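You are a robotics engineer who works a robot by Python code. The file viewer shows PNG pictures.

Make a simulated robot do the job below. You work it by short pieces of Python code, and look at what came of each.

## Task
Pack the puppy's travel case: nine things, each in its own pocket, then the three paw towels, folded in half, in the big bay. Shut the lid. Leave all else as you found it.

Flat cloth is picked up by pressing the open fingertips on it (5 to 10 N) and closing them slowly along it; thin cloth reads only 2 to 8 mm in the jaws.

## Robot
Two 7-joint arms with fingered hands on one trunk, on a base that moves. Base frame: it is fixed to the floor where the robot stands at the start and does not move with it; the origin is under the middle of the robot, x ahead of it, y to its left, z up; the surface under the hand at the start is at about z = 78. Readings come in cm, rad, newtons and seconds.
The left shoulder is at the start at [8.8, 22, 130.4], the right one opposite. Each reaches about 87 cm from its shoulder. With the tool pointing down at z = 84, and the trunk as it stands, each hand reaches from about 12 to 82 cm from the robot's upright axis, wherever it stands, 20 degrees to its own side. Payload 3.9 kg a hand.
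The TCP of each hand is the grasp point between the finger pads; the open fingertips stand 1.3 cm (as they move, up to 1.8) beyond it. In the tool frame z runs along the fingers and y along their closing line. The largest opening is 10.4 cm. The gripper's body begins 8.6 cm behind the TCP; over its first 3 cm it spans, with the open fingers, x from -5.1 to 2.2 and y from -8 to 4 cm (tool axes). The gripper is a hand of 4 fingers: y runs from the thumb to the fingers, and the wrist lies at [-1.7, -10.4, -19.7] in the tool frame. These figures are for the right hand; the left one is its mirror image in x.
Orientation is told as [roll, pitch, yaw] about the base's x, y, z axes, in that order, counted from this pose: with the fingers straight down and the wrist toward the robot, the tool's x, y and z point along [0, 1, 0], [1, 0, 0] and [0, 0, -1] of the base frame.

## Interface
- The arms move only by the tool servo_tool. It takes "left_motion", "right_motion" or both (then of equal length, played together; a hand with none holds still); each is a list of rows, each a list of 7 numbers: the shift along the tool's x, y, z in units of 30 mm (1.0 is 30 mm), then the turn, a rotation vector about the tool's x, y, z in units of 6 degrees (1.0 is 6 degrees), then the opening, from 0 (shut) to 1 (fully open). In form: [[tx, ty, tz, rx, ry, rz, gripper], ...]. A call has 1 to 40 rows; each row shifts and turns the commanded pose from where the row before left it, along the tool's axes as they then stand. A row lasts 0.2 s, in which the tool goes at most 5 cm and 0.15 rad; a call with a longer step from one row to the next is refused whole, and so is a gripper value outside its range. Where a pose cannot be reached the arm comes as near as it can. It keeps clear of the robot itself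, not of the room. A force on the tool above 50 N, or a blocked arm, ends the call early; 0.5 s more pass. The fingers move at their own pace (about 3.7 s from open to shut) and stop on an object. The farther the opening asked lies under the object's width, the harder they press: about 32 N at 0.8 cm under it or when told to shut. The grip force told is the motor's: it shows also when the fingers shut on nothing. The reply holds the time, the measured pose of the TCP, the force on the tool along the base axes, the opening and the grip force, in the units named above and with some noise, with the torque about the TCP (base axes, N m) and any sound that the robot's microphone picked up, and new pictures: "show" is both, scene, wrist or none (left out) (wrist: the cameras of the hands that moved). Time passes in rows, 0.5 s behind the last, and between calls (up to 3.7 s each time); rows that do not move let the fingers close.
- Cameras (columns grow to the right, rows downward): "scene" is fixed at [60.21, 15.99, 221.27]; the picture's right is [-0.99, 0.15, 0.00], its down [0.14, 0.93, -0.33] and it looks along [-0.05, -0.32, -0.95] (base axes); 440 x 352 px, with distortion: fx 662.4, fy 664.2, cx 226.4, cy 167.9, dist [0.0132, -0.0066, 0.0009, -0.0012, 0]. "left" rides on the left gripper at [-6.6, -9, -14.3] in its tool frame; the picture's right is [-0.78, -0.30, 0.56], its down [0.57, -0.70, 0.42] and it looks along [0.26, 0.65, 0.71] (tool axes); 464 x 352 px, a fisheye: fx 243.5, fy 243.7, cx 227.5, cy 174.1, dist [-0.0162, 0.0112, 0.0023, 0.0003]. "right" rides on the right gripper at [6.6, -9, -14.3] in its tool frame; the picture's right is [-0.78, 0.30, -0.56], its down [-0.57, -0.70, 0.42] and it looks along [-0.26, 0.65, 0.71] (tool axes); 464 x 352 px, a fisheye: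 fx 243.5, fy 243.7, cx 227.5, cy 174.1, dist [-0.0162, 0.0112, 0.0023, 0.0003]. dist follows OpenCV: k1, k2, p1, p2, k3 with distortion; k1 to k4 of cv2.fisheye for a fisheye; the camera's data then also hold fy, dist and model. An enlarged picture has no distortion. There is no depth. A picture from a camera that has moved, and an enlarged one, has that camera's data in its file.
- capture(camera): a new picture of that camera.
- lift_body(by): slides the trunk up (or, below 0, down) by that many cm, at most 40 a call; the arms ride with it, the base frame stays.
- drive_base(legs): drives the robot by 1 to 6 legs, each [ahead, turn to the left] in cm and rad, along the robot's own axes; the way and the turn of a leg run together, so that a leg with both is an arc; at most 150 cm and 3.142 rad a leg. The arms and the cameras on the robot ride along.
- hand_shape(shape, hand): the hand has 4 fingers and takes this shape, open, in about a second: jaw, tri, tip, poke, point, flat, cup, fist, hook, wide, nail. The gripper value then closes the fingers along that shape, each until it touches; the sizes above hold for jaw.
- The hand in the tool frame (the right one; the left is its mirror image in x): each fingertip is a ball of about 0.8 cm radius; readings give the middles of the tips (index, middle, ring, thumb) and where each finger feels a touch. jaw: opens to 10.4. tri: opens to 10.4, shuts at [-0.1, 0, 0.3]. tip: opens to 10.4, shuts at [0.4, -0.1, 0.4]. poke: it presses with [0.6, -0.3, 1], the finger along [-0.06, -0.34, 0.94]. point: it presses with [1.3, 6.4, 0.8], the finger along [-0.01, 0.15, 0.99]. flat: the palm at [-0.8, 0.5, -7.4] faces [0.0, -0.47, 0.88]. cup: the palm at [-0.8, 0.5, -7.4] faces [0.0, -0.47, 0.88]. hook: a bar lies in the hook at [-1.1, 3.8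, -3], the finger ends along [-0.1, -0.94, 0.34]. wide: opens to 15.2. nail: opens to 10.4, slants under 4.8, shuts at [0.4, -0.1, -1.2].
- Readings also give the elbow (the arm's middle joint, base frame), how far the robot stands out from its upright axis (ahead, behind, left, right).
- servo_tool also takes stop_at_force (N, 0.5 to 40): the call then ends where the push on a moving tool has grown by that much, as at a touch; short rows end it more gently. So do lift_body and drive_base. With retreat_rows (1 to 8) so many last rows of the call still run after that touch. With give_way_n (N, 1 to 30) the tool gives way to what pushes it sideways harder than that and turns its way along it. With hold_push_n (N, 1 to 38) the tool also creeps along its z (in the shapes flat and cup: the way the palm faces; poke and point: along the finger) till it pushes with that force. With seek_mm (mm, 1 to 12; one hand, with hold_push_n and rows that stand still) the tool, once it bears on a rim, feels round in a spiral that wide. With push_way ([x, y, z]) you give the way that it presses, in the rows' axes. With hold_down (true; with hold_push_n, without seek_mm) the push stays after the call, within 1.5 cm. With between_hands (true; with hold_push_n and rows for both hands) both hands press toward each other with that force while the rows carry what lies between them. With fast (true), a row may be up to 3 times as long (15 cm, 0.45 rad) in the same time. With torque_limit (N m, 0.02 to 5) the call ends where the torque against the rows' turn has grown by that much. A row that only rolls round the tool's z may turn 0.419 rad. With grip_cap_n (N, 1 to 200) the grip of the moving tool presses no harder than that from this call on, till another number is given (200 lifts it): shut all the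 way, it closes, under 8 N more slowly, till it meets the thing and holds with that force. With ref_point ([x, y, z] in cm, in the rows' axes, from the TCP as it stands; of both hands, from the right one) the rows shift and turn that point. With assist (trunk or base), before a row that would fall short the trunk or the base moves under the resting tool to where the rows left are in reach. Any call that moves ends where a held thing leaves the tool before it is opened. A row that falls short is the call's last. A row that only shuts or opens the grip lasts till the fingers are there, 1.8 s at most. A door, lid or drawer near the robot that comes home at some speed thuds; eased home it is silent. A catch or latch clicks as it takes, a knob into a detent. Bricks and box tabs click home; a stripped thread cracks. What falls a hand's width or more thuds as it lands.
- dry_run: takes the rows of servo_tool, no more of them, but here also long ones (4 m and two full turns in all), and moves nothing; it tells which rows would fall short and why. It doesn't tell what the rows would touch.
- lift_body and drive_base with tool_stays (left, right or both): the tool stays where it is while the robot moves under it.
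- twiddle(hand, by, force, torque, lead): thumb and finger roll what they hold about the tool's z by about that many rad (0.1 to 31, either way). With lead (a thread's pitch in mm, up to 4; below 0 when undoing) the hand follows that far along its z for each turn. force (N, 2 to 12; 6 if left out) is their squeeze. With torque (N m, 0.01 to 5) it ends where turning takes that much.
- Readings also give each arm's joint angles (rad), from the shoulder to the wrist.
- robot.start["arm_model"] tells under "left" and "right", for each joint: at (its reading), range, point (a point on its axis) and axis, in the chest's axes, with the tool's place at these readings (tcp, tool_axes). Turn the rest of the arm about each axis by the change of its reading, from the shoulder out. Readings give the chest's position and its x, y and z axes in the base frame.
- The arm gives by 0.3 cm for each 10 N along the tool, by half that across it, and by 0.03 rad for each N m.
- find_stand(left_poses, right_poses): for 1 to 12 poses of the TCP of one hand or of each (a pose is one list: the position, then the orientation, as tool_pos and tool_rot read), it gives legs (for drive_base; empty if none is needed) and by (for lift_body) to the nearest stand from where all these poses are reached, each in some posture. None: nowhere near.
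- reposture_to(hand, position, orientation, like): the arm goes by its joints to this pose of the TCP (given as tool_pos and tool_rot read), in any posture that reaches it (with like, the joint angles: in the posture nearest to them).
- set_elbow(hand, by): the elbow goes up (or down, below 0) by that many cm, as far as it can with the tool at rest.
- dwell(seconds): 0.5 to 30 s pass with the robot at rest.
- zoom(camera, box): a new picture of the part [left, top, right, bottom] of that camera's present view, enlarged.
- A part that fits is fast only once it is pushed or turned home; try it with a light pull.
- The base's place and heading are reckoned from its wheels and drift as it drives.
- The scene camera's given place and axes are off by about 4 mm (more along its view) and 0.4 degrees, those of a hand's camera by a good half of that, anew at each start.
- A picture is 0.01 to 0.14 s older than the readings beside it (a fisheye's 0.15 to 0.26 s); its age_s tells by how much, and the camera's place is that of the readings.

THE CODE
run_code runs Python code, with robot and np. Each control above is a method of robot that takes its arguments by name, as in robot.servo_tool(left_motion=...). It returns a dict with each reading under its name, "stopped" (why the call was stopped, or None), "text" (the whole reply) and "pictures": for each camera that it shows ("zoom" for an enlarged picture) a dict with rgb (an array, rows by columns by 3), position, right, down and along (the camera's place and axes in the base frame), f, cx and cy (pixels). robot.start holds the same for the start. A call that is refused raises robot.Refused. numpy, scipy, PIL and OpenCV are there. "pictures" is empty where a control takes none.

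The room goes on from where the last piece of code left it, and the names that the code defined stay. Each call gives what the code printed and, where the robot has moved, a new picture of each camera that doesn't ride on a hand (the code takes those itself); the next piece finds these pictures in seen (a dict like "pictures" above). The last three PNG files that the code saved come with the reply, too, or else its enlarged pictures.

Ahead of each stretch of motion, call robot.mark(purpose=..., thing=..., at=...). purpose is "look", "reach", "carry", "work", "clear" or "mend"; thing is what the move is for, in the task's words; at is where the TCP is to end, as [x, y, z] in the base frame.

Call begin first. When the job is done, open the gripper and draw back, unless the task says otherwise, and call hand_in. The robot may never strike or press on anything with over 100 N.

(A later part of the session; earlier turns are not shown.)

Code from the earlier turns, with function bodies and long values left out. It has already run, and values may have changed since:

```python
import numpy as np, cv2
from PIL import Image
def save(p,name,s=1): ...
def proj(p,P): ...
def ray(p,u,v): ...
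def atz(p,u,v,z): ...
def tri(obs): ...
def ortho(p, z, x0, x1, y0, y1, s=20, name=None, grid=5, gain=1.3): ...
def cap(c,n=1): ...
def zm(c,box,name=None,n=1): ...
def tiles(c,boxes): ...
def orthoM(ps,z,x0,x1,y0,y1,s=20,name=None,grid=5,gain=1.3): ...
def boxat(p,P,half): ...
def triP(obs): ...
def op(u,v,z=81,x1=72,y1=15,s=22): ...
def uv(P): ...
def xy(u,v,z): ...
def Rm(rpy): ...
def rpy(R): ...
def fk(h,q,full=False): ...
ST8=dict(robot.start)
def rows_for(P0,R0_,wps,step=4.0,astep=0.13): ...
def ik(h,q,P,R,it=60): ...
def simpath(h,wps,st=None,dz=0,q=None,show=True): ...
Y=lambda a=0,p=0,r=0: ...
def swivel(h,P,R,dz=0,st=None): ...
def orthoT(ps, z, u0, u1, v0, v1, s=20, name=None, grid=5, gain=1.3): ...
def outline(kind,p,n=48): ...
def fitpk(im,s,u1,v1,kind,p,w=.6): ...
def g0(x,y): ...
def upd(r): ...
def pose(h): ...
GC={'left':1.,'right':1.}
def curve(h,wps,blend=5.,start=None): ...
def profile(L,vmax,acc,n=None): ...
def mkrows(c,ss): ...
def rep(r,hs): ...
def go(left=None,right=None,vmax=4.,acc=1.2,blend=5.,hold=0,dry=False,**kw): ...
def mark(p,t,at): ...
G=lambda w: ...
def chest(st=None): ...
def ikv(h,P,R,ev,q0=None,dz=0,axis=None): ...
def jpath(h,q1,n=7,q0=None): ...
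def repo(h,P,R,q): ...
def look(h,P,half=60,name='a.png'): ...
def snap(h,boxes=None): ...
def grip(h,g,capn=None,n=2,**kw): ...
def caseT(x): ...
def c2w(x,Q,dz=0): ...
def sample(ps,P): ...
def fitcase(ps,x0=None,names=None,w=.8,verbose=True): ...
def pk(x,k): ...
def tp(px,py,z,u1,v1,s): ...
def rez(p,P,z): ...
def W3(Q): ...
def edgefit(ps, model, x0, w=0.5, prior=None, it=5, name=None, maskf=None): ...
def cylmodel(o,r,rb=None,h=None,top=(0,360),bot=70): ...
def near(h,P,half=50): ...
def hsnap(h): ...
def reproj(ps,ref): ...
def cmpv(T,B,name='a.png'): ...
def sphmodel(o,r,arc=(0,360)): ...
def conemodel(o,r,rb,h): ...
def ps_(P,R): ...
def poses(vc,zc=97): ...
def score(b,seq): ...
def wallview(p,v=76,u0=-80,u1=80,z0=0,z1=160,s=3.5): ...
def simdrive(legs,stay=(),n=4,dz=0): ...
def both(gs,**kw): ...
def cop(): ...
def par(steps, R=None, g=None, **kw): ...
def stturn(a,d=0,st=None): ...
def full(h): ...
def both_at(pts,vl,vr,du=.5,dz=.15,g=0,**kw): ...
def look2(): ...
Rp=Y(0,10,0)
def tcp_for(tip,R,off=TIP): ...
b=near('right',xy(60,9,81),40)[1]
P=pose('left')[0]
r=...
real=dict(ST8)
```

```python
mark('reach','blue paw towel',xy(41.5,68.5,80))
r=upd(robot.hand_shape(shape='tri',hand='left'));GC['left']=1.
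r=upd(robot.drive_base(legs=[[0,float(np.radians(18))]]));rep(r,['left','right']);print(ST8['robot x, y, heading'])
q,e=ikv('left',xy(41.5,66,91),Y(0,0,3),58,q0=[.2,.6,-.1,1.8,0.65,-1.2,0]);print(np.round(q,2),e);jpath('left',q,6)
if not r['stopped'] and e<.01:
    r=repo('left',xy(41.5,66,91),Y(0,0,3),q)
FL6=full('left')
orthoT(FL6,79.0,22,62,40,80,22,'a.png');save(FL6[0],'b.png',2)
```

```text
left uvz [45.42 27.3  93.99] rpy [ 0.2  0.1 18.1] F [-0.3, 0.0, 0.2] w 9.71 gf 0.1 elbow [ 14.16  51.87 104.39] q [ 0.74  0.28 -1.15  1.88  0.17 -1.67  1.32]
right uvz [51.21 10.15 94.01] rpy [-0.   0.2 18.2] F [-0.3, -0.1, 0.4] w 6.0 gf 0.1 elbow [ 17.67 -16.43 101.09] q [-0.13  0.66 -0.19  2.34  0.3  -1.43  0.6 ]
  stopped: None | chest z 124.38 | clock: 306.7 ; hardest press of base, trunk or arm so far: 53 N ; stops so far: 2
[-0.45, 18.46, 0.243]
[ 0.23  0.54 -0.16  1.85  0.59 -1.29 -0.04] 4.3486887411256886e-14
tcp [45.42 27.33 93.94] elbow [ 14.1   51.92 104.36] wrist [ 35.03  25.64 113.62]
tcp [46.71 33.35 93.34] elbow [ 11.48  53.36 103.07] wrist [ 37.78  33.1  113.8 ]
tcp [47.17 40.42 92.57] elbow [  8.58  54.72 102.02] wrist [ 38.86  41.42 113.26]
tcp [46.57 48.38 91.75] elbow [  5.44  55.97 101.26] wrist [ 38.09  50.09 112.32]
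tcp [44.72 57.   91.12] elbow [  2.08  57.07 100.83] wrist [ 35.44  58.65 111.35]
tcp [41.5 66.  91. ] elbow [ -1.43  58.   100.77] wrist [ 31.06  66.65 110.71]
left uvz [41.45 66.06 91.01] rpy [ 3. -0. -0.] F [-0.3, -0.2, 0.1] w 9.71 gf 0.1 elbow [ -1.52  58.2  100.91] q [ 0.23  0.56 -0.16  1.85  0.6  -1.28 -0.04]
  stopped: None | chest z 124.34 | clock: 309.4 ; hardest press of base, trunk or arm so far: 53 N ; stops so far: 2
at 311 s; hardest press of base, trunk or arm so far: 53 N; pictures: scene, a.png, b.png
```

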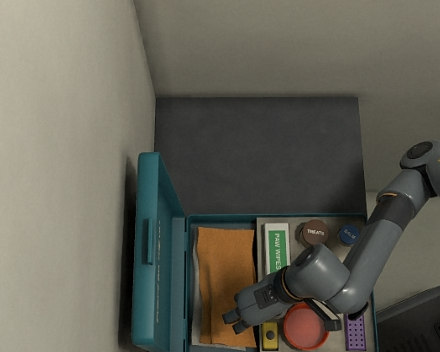

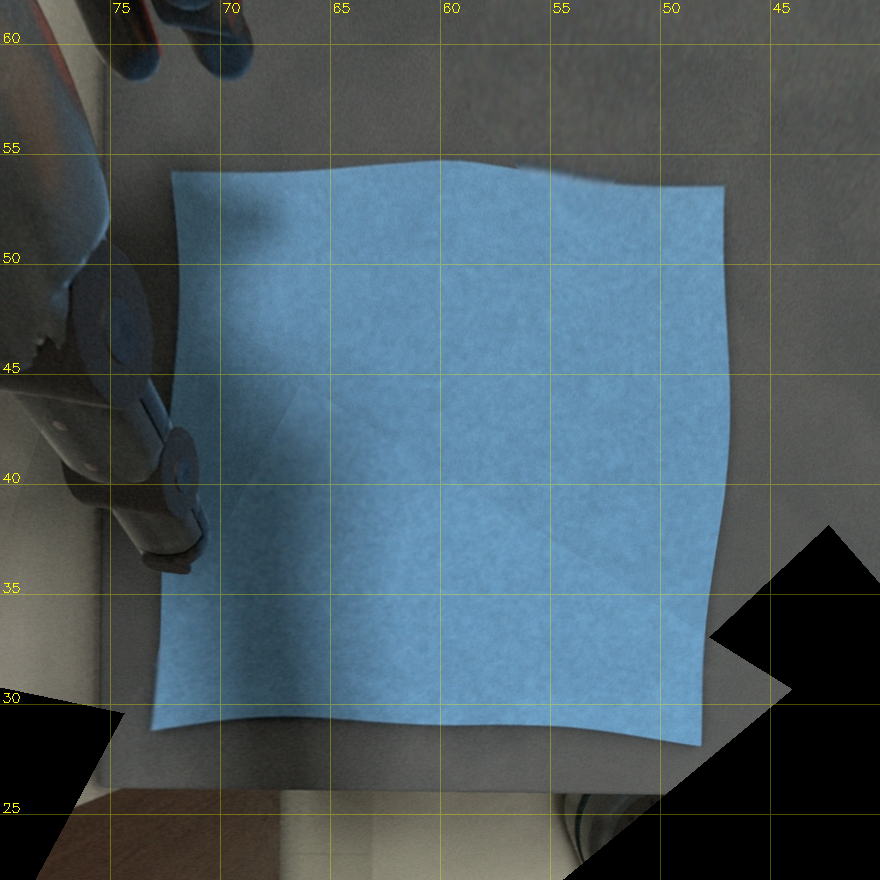

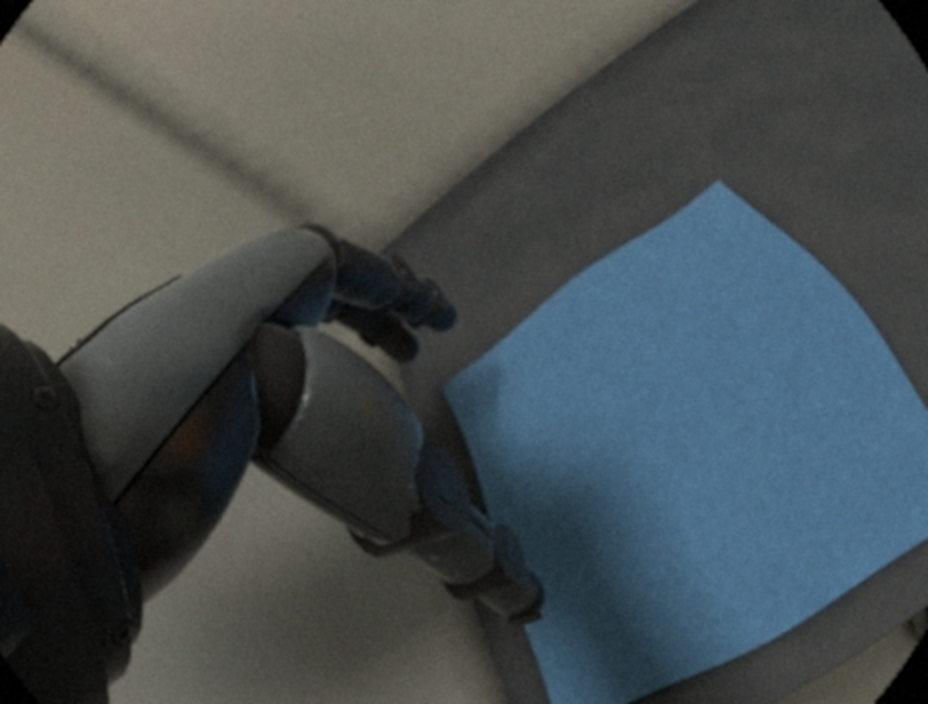

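```python
wl=[(xy(41.7,68.3,88),Y(-2,0,3),G(6.2)),(xy(41.75,68.7,83),Y(-2,0,3),G(6.2))]
wr=[(xy(43,47,92),Y(0),G(6.2)),(xy(41.3,51.2,83),Y(-2),G(6.2))]
simpath('left',[w[:2] for w in wl]);simpath('right',[w[:2] for w in wr])
r=go(left=wl,right=wr,vmax=4,acc=.9,blend=5)
FL7=hsnap('left');FR7=hsnap('right')
orthoT(FL7,78.8,24,58,42,80,22,'a.png')
orthoT(FR7,78.8,24,58,42,80,22,'b.png')
save(FR7[0],'c.png',2)
print(ST8['left_fingertips'],ST8['right_fingertips'])
```

```text
[42. 68. 88.] elbow uvz [ -1.43  58.48 101.13] v range 58.2 58.5 wrist [ 31.28  69.31 107.71] err 0.000 [ 0.24  0.56 -0.16  1.73  0.65 -1.2  -0.14]
[42. 69. 83.] elbow uvz [ -1.49  57.55 100.47] v range 57.5 58.4 wrist [ 31.33  69.71 102.71] err 0.000 [ 0.22  0.53 -0.19  1.62  0.64 -1.08 -0.2 ]
[43. 47. 92.] elbow uvz [ 25.06  13.05 101.5 ] v range -14.6 13.1 wrist [ 32.55  45.32 111.66] err 0.000 [ 0.6  -0.11 -0.89  1.45 -0.24 -1.76  1.37]
[41. 51. 83.] elbow uvz [ 23.14  16.1  102.44] v range 13.2 16.1 wrist [ 30.8   49.88 102.66] err 0.000 [ 0.63 -0.23 -0.98  1.07 -0.24 -1.55  1.58]
left uvz [41.78 68.67 82.92] rpy [ 3.   0.1 -1.7] F [-0.3, -0.2, 0.1] w 6.23 gf 0.1 elbow [ -1.43  57.51 100.49] q [ 0.22  0.53 -0.2   1.61  0.63 -1.08 -0.19]
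right uvz [41.37 51.16 83.05] rpy [ 0.1 -0.1 -2.3] F [-0.4, 0.0, 0.6] w 6.03 gf 0.1 elbow [ 29.62  15.15 106.02] q [ 0.88 -0.04 -1.3   1.17  0.19 -1.58  1.83]
  stopped: None | chest z 124.38 | clock: 316.8 ; left joints allow a turn about the tool's z of: [1.571, -0.175] ; right joints allow a turn about the tool's z of: [0.349, -2.618] ; hardest press of base, trunk or arm so far: 53 N ; stops so far: 2
[[-1.01, 3.88, 0.35], [1.12, 3.94, 0.41], [3.07, -0.73, -5.44], [0.0, -3.92, 0.29]] [[0.99, 3.82, 0.34], [-1.09, 3.98, 0.36], [-3.02, -0.64, -5.43], [0.04, -3.92, 0.3]]
at 317 s; hardest press of base, trunk or arm so far: 53 N; pictures: scene, a.png, b.png, c.png
```

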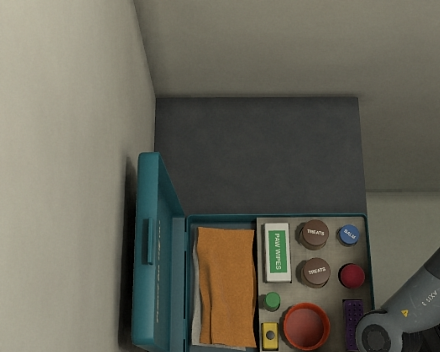

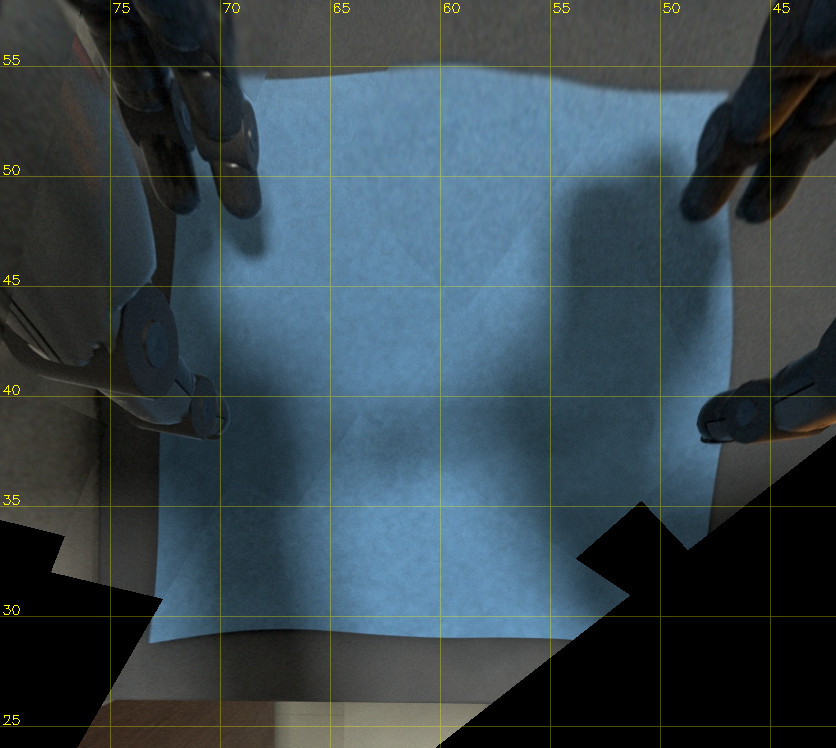

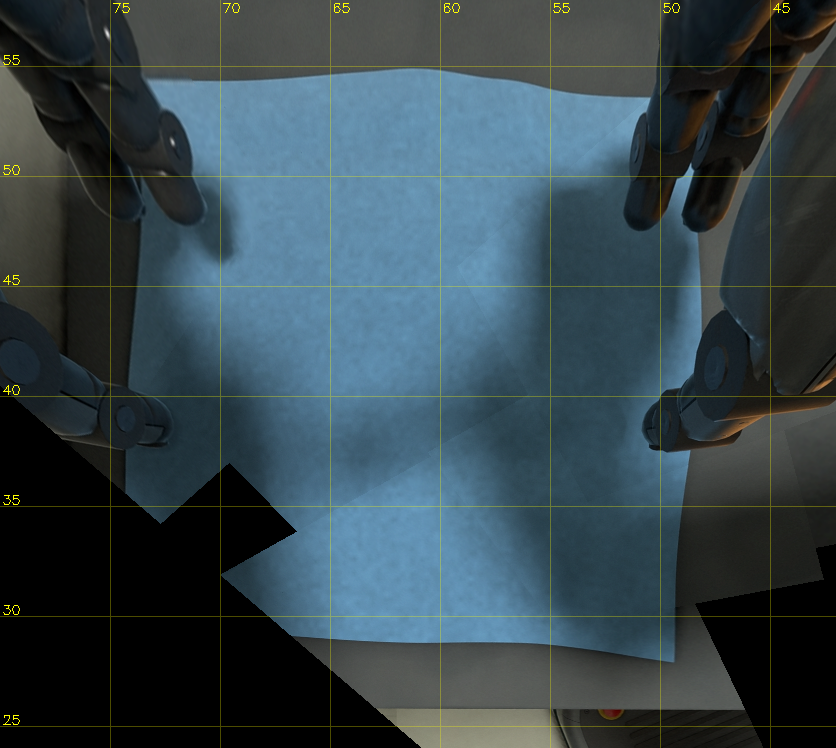

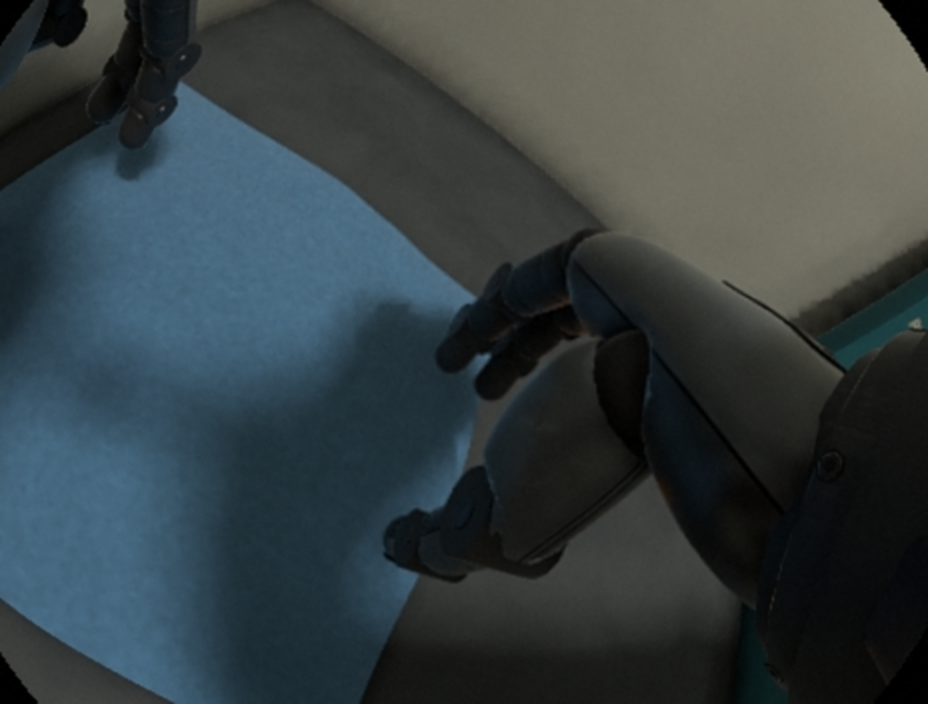

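```python
r=go(left=[(xy(41.8,68.8,80.5),Y(-2,0,2.5),G(6.2))],right=[(xy(40.85,51.6,80.8),Y(-2),G(6.2))],vmax=1.2,acc=.8)
mark('work','blue paw towel',xy(41.8,68.8,79.6))
r=both([G(6.2)]*8,hold_push_n=6);cop()
```

```text
left uvz [41.77 68.78 80.6 ] rpy [ 2.4  0.  -2.2] F [-0.2, 0.0, 0.2] w 6.23 gf 0.0 elbow [ -1.26  57.2  100.3 ] q [ 0.22  0.52 -0.21  1.55  0.65 -1.02 -0.23]
right uvz [40.8  51.63 80.82] rpy [ 0.1 -0.2 -1.7] F [-0.2, 0.0, 0.9] w 6.03 gf 0.0 elbow [ 29.9   15.88 106.79] q [ 0.93 -0.05 -1.4   1.11  0.28 -1.52  1.9 ]
  stopped: None | chest z 124.39 | clock: 317.9 ; left joints allow a turn about the tool's z of: [1.396, 0.0] ; right joints allow a turn about the tool's z of: [0.175, -1.571] ; hardest press of base, trunk or arm so far: 53 N ; stops so far: 2
left uvz [41.82 68.81 79.74] rpy [ 2.6 -0.4 -2.2] F [-1.5, 0.2, 6.7] w 6.21 gf 0.1 elbow [ -1.14  57.04 100.21] q [ 0.22  0.51 -0.21  1.52  0.65 -0.99 -0.24]
right uvz [40.85 51.63 79.9 ] rpy [ 0.1 -0.4 -1.7] F [1.2, -0.4, 5.3] w 6.12 gf 0.0 elbow [ 29.49  16.12 106.61] q [ 0.92 -0.07 -1.41  1.07  0.27 -1.49  1.91]
  stopped: None | chest z 124.43 | clock: 320.0 ; left_mean force: [-0.47, 0.03, 3.11] ; right_mean force: [0.4, -0.09, 2.85] ; left joints allow a turn about the tool's z of: [1.396, 0.0] ; right joints allow a turn about the tool's z of: [0.175, -1.571] ; hardest press of base, trunk or arm so far: 53 N ; stops so far: 2
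[[-0.97, 3.81, 0.37], [1.1, 3.8, 0.44], [3.07, -0.73, -5.44], [0.01, -4.03, 0.3]] [[0.94, 3.81, 0.45], [-1.09, 3.98, 0.36], [-3.02, -0.64, -5.43], [0.04, -3.92, 0.3]]
left torque u,v [ 0.013 -0.089] cop u 1.3 v 0.2 [None, [1.07, 5.71, -2.84], None, None]
right torque u,v [-0.018 -0.013] cop u 0.2 v -0.3 [[0.44, 1.34, 0.4], [-0.85, 1.42, 0.29], None, [-0.16, -1.63, 0.26]]
at 320 s; hardest press of base, trunk or arm so far: 53 N; pictures: scene
```

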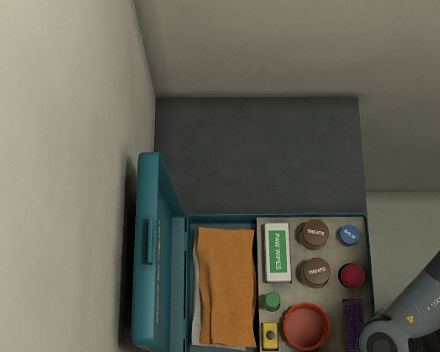

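```python
r=both([G(6.2)]*2+list(np.linspace(G(5.8),0,15))+[0]*4,hold_push_n=7,grip_cap_n=20)
FL8=hsnap('left');FR8=hsnap('right')
a=orthoT(FL8,79.0,26,56,44,76,20,gain=1.7);b=orthoT(FR8,79.0,26,56,44,76,20,gain=1.7);Image.fromarray(np.hstack([a,b])).save('a.png')
a=near('left',pose('right')[0]+[0,0,1],45)[1];b=near('right',pose('left')[0]+[0,0,1],45)[1]
Image.fromarray(np.clip(np.hstack([cv2.resize(a['rgb'],(640,640)),cv2.resize(b['rgb'],(640,640))])*2.,0,255).astype(np.uint8)).save('b.png')
```

```text
left uvz [42.12 68.68 79.75] rpy [ 2.5 -0.6 -2.3] F [3.8, -2.4, 7.4] w 0.84 gf 20.7 elbow [ -1.04  57.05 100.2 ] q [ 0.23  0.51 -0.22  1.52  0.65 -0.99 -0.24]
right uvz [40.93 51.67 79.81] rpy [ 0.  -0.3 -1.6] F [3.7, 2.0, 7.1] w 1.19 gf 20.4 elbow [ 29.45  16.22 106.62] q [ 0.92 -0.08 -1.41  1.06  0.27 -1.49  1.9 ]
  stopped: None | chest z 124.42 | clock: 326.5 ; left_mean force: [2.37, -1.28, 6.78] ; right_mean force: [2.32, 0.78, 6.73] ; left joints allow a turn about the tool's z of: [1.396, 0.0] ; right joints allow a turn about the tool's z of: [0.175, -1.571] ; hardest press of base, trunk or arm so far: 53 N ; stops so far: 2
[[-0.79, 1.47, 0.36], [1.04, 1.1, 0.25], [3.04, -0.47, -6.39], [-0.17, -0.22, -0.06]] [[0.84, 1.54, 0.33], [-1.02, 1.43, 0.31], [-2.88, -0.36, -6.4], [0.0, -0.52, -0.04]]
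at 327 s; hardest press of base, trunk or arm so far: 53 N; pictures: scene, a.png, b.png
```

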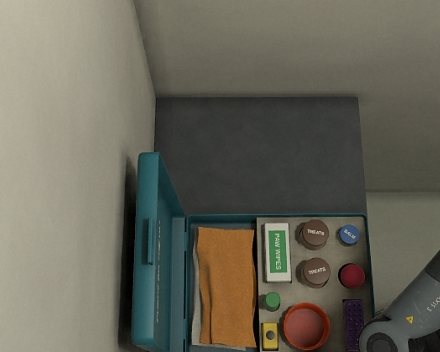

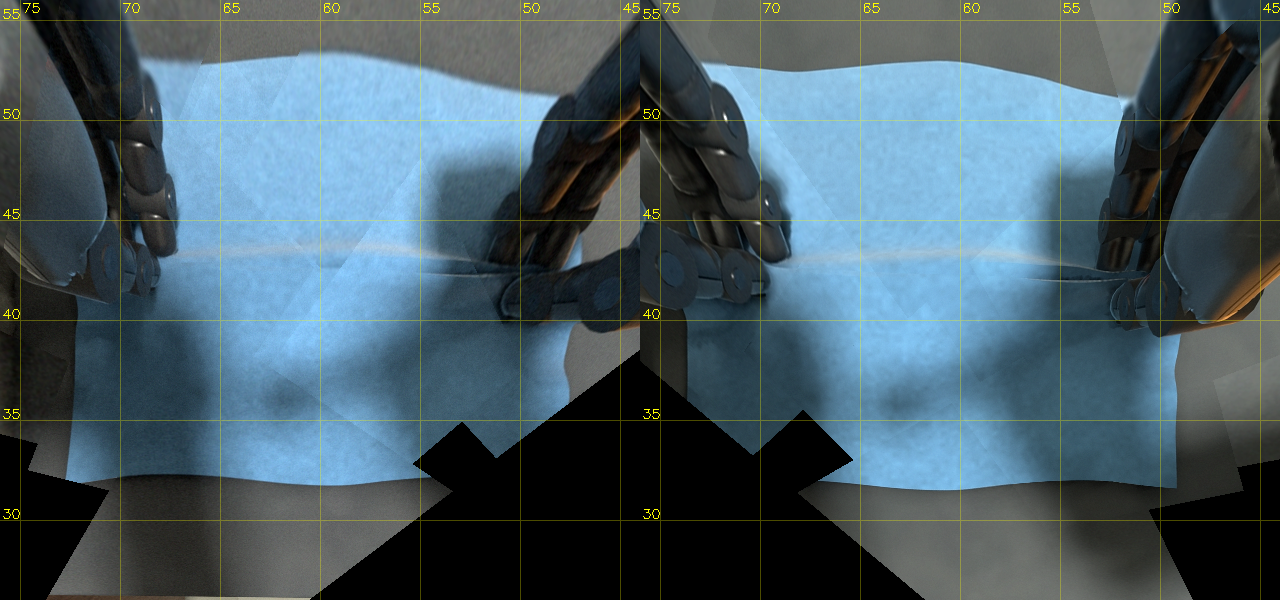

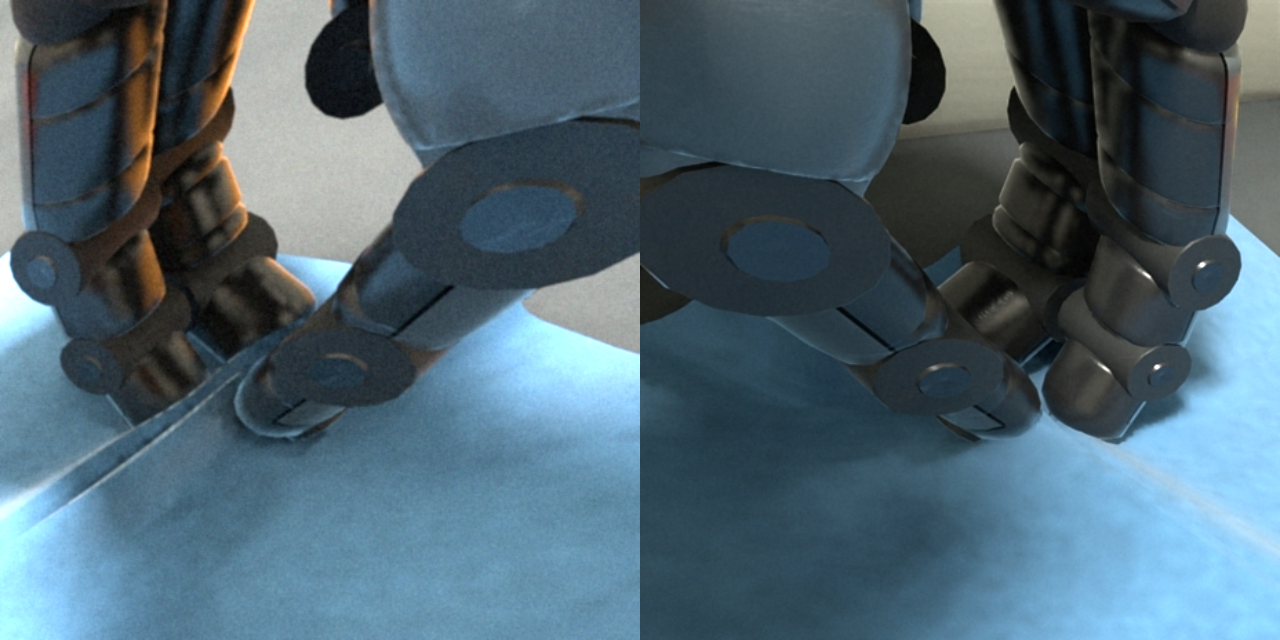

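```python
P=pose('left')[0]
a=zm('left',boxat(cap('left'),P+xy(0.5,-1,-.3),38),n=3);b=zm('right',boxat(cap('right'),P+xy(0.5,0,-.3),26),n=3)
Image.fromarray(np.clip(np.hstack([cv2.resize(a['rgb'],(760,760),interpolation=cv2.INTER_CUBIC),cv2.resize(b['rgb'],(760,760),interpolation=cv2.INTER_CUBIC)])*2.4,0,255).astype(np.uint8)).save('b.png')
pl=cap('left');pr=cap('right');Image.fromarray(np.clip(np.hstack([pl['rgb'],pr['rgb']])*1.6,0,255).astype(np.uint8)).resize((1624,616),Image.BICUBIC).save('a.png')
```

```text
at 327 s; hardest press of base, trunk or arm so far: 53 N; pictures: b.png, a.png
```

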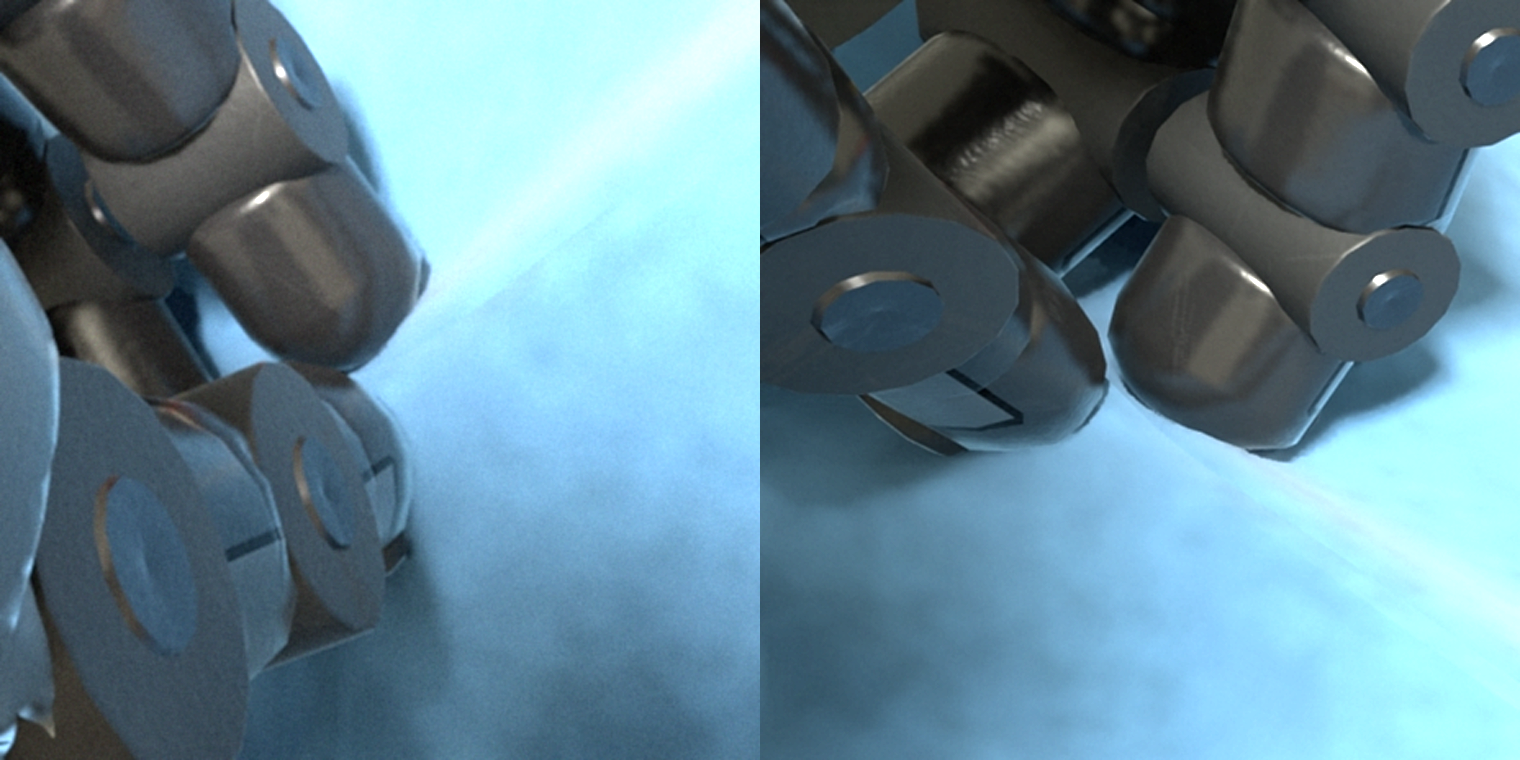

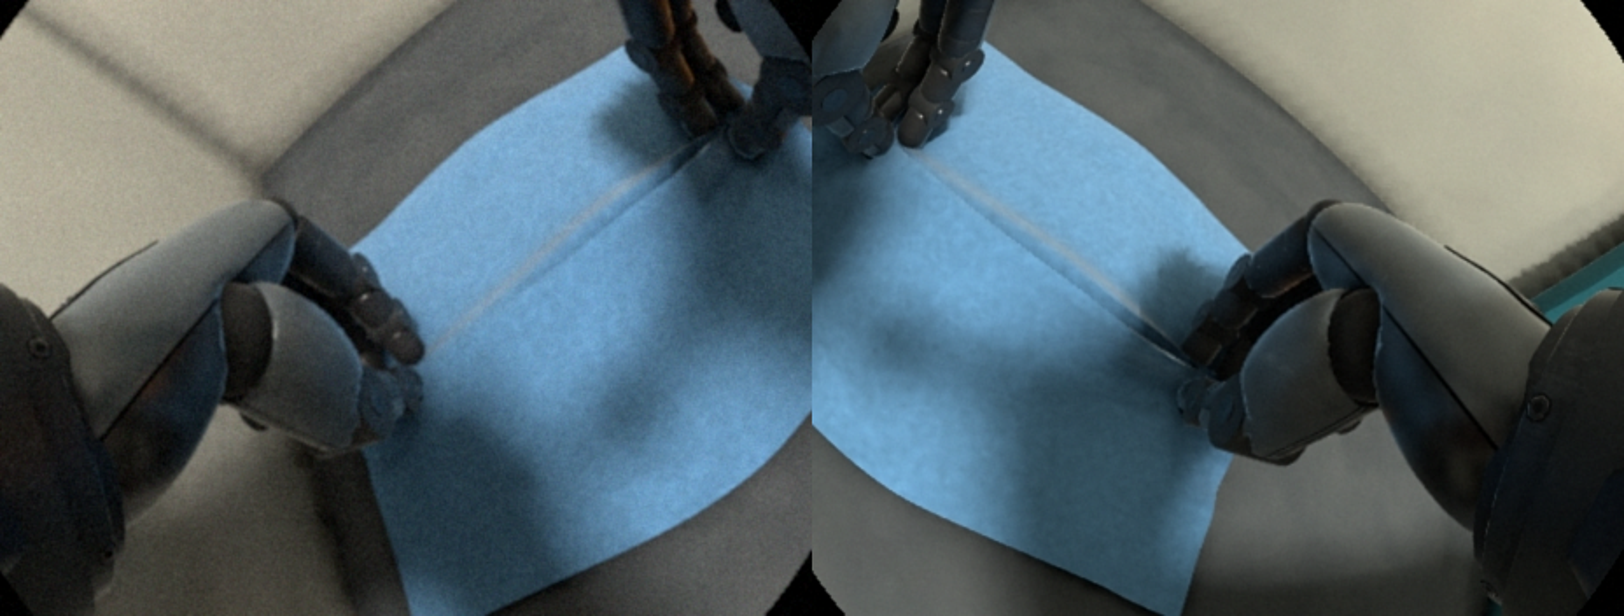

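```python
Pl,Rl=pose('left');Pr,Rr=pose('right')
mark('mend','blue paw towel',Pl+[0,0,.9])
r=go(left=[(xy(42.3,68.7,80.7),Y(-2,0,2.5),0),(xy(42.3,68.7,80.9),Y(-2,0,2.5),G(5))],right=[(xy(41.2,51.7,83.3),Y(-2),0)],vmax=.6,acc=.3,blend=.1,hold=5)
print(ST8['left_fingertips'],ST8['right_fingertips'])
a=near('left',pose('right')[0]+[0,0,-1],50)[1];b=near('right',pose('left')[0]+[0,0,0],50)[1]
Image.fromarray(np.clip(np.hstack([cv2.resize(a['rgb'],(700,700)),cv2.resize(b['rgb'],(700,700))])*1.8,0,255).astype(np.uint8)).save('b.png')
pl=cap('left');pr=cap('right');Image.fromarray(np.clip(np.hstack([pl['rgb'],pr['rgb']])*1.6,0,255).astype(np.uint8)).resize((1624,616),Image.BICUBIC).save('a.png')
```

```text
left uvz [42.04 68.89 80.35] rpy [ 2.4  0.3 -1.8] F [0.0, -0.5, 0.0] w 4.99 gf 0.0 elbow [ -0.96  57.16 100.41] q [ 0.23  0.52 -0.21  1.53  0.64 -1.02 -0.22]
right uvz [41.22 51.62 82.88] rpy [-0.1  0.6 -2. ] F [0.0, 0.4, 0.0] w 1.1 gf 19.9 elbow [ 32.05  15.9  109.03] q [ 1.02  0.   -1.45  1.19  0.42 -1.54  1.95]
  stopped: None | chest z 124.37 | clock: 329.0 ; left_mean force: [-0.03, -0.23, -0.07] ; right_mean force: [-0.06, 0.36, 0.09] ; left joints allow a turn about the tool's z of: [1.396, 0.0] ; right joints allow a turn about the tool's z of: [0.0, -1.571] ; hardest press of base, trunk or arm so far: 53 N ; stops so far: 2
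[[-0.99, 3.27, 0.41], [1.08, 3.27, 0.4], [3.01, -0.74, -5.35], [0.04, -3.39, 0.27]] [[0.82, 1.44, 0.22], [-1.1, 1.25, 0.34], [-2.88, -0.36, -6.4], [0.01, -0.62, 0.12]]
at 329 s; hardest press of base, trunk or arm so far: 53 N; pictures: scene, b.png, a.png
```

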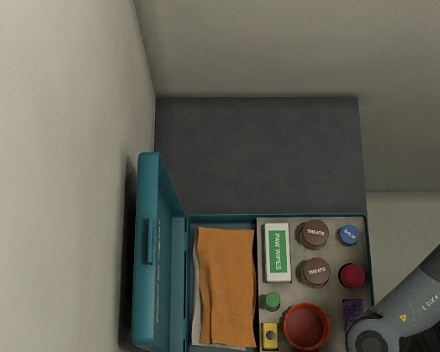

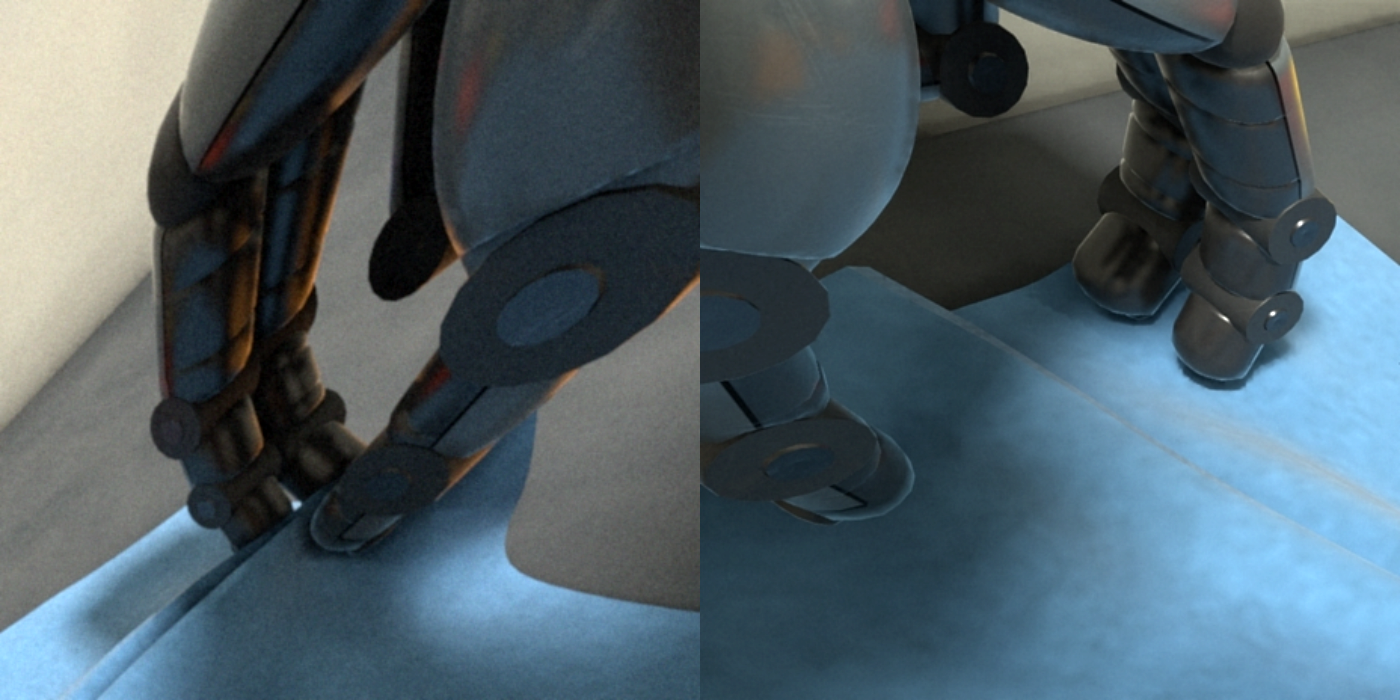

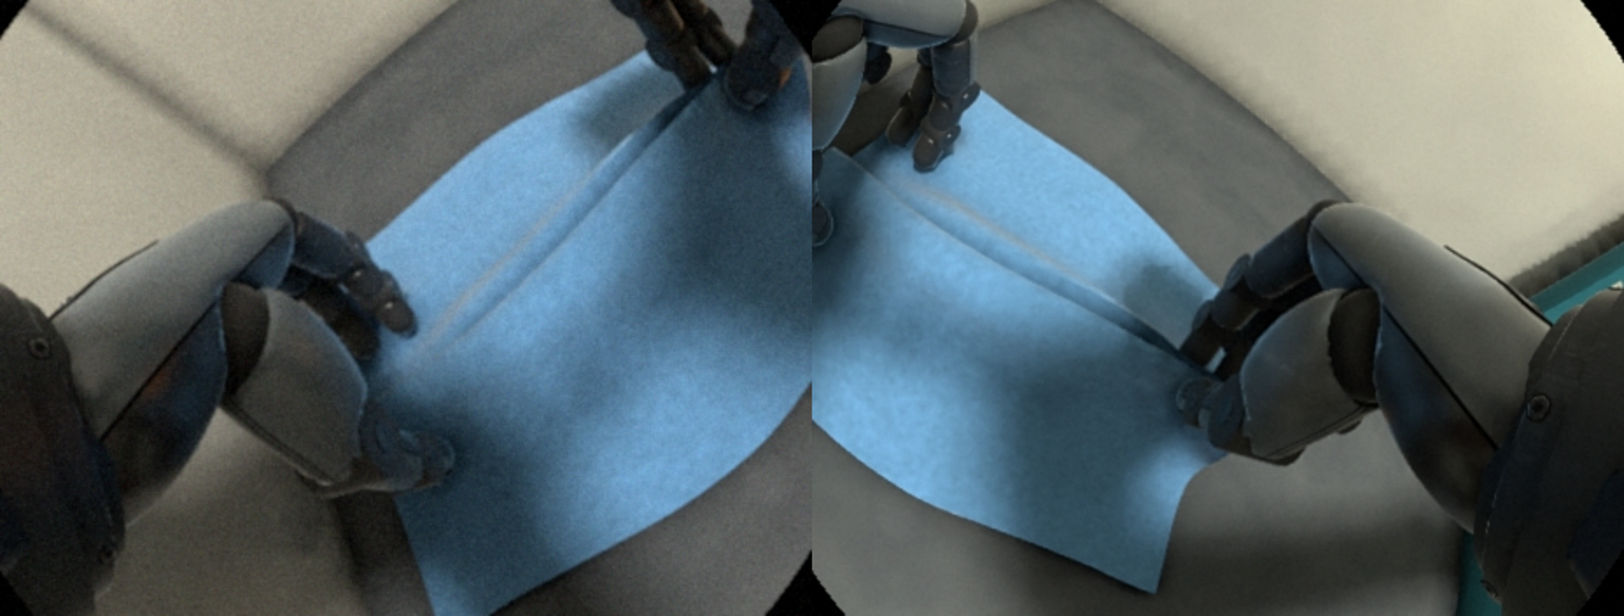

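```python
F=hsnap('left');a=orthoT(F,79.0,26,56,44,76,20,gain=1.7)
rows=[[0.]*6+[float(g)] for g in list(np.linspace(G(4.6),0,12))+[0]*3]
r=upd(robot.servo_tool(left_motion=rows,grip_cap_n=20));GC['left']=0;rep(r,['left']);print(ST8['left_fingertips'])
F=hsnap('left');b=orthoT(F,79.0,26,56,44,76,20,gain=1.7);Image.fromarray(np.hstack([a,b])).save('a.png')
P=pose('left')[0]
a=zm('left',boxat(cap('left'),P+xy(0.5,-1,-.3),50),n=2);b=zm('right',boxat(cap('right'),P+xy(0.5,0,-.3),36),n=2)
Image.fromarray(np.clip(np.hstack([cv2.resize(a['rgb'],(700,700),interpolation=cv2.INTER_CUBIC),cv2.resize(b['rgb'],(700,700),interpolation=cv2.INTER_CUBIC)])*2.,0,255).astype(np.uint8)).save('b.png')
```

```text
left uvz [42.05 68.88 80.39] rpy [ 2.4  0.3 -1.8] F [0.2, -0.9, 0.9] w 0.41 gf 20.0 elbow [ -0.96  57.16 100.41] q [ 0.24  0.52 -0.21  1.53  0.64 -1.02 -0.22]
  stopped: None | chest z 124.37 | clock: 333.7 ; left_mean force: [-0.04, -0.57, 0.13] ; right_mean force: [-0.05, 0.52, 0.06] ; left joints allow a turn about the tool's z of: [1.396, 0.0] ; hardest press of base, trunk or arm so far: 53 N ; stops so far: 2
[[-0.82, 0.89, 0.27], [1.05, 0.27, 0.05], [2.99, -0.56, -6.42], [0.04, 0.23, -0.31]]
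at 334 s; hardest press of base, trunk or arm so far: 53 N; pictures: scene, a.png, b.png
```

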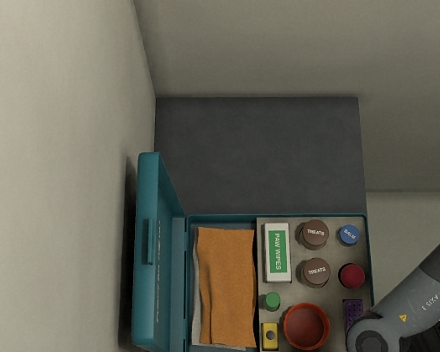

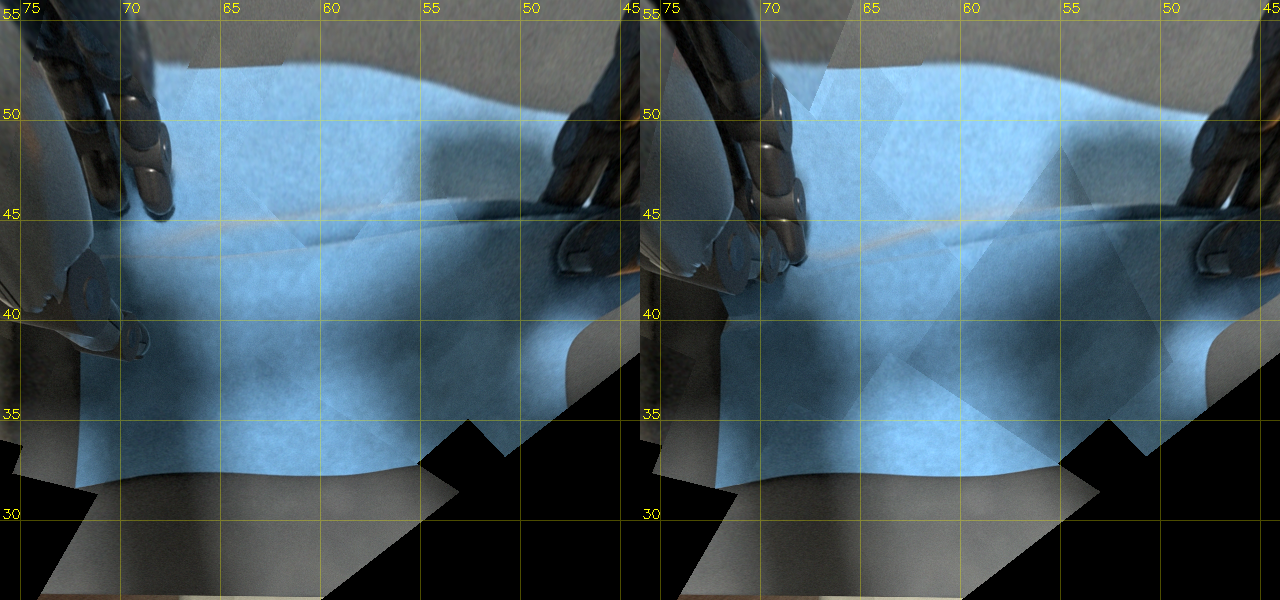

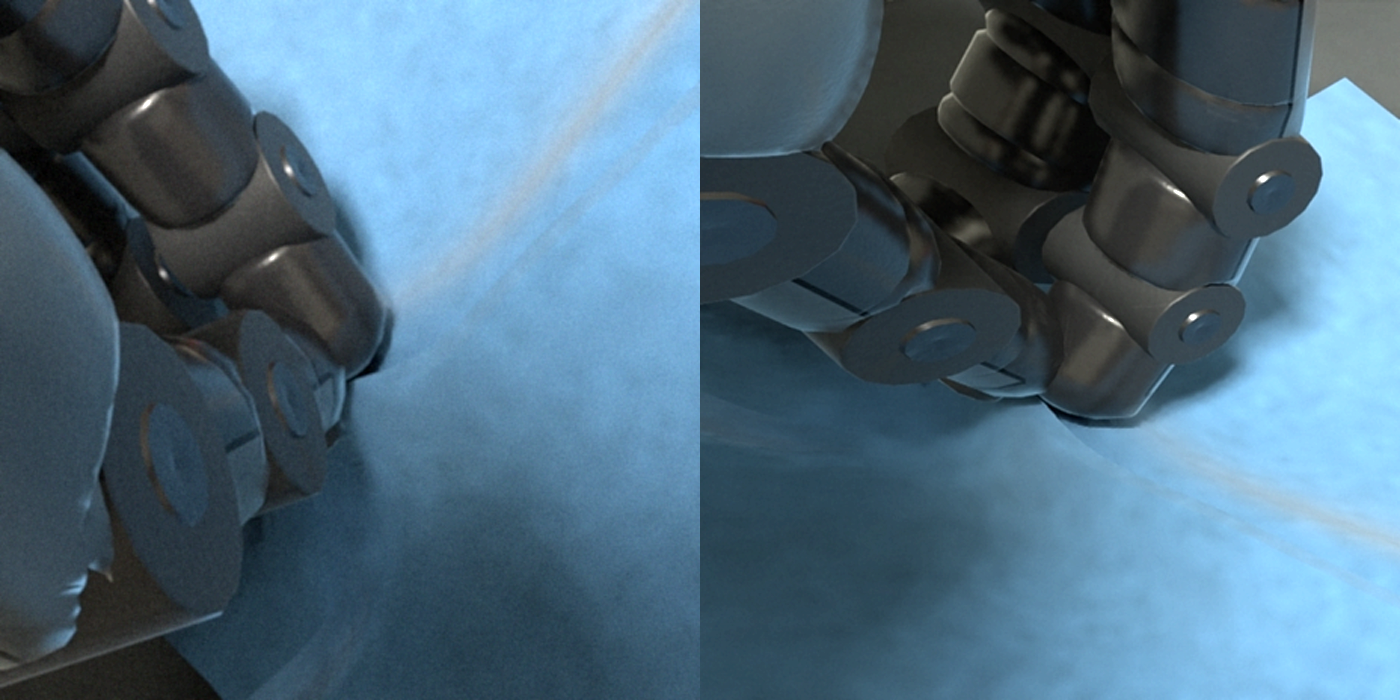

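```python
Rl=Y(-2,0,1.5)
r=go(left=[(xy(42.2,68.6,81.6),Rl,G(5.6))],vmax=.6,acc=.4,hold=8)
r=go(left=[(xy(42.2,68.5,80.1),Rl,G(5.6))],vmax=.6,acc=.4)
r=grip('left',G(5.6),n=6,hold_push_n=6)
P=pose('left')[0]
F=hsnap('left');orthoT(F,79.0,26,56,44,76,20,'a.png',gain=1.7)
a=zm('left',boxat(cap('left'),P+xy(0.5,-1,-.3),70),n=2);b=zm('right',boxat(cap('right'),P+xy(0.5,0,-.3),45),n=2)
Image.fromarray(np.clip(np.hstack([cv2.resize(a['rgb'],(700,700),interpolation=cv2.INTER_CUBIC),cv2.resize(b['rgb'],(700,700),interpolation=cv2.INTER_CUBIC)])*1.8,0,255).astype(np.uint8)).save('b.png');cop()
```

```text
left uvz [42.2  68.54 81.55] rpy [ 1.5  0.4 -2.1] F [-0.2, -0.1, -0.3] w 5.45 gf 0.1 elbow [ -0.82  57.47 100.5 ] q [ 0.24  0.52 -0.2   1.56  0.66 -1.05 -0.21]
  stopped: None | chest z 124.37 | clock: 336.1 ; left_mean force: [-0.22, -0.22, -0.2] ; right_mean force: [-0.02, 0.35, 0.07] ; left joints allow a turn about the tool's z of: [1.396, 0.0] ; hardest press of base, trunk or arm so far: 53 N ; stops so far: 2
left uvz [42.15 68.5  80.1 ] rpy [ 1.5 -0.1 -2.1] F [-0.2, -0.2, 0.1] w 5.45 gf 0.0 elbow [ -0.84  57.08 100.29] q [ 0.24  0.51 -0.21  1.53  0.66 -1.01 -0.23]
  stopped: None | chest z 124.37 | clock: 337.3 ; left joints allow a turn about the tool's z of: [1.396, 0.0] ; hardest press of base, trunk or arm so far: 53 N ; stops so far: 2
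left uvz [42.18 68.56 79.75] rpy [ 1.6 -0.5 -2.1] F [-1.9, -0.3, 6.1] w 5.6 gf 0.1 elbow [ -0.84  57.08 100.29] q [ 0.24  0.51 -0.21  1.51  0.66 -0.99 -0.24]
  stopped: None | chest z 124.41 | clock: 338.8 ; left_mean force: [-1.13, -0.31, 3.62] ; right_mean force: [0.0, 0.35, 0.09] ; left joints allow a turn about the tool's z of: [1.396, 0.0] ; hardest press of base, trunk or arm so far: 53 N ; stops so far: 2
[[-1.0, 3.43, 0.39], [1.09, 3.46, 0.35], [2.93, -0.73, -5.36], [-0.06, -3.74, 0.26]]
left torque u,v [ 0.002 -0.081] cop u 1.3 v 0.0 [None, [1.07, 5.71, -2.84], None, None]
right torque u,v [-0.033  0.015] cop u -1.5 v -3.3 [[0.44, 1.34, 0.4], [-0.85, 1.42, 0.29], None, [-0.16, -1.63, 0.26]]
at 339 s; hardest press of base, trunk or arm so far: 53 N; pictures: scene, a.png, b.png
```

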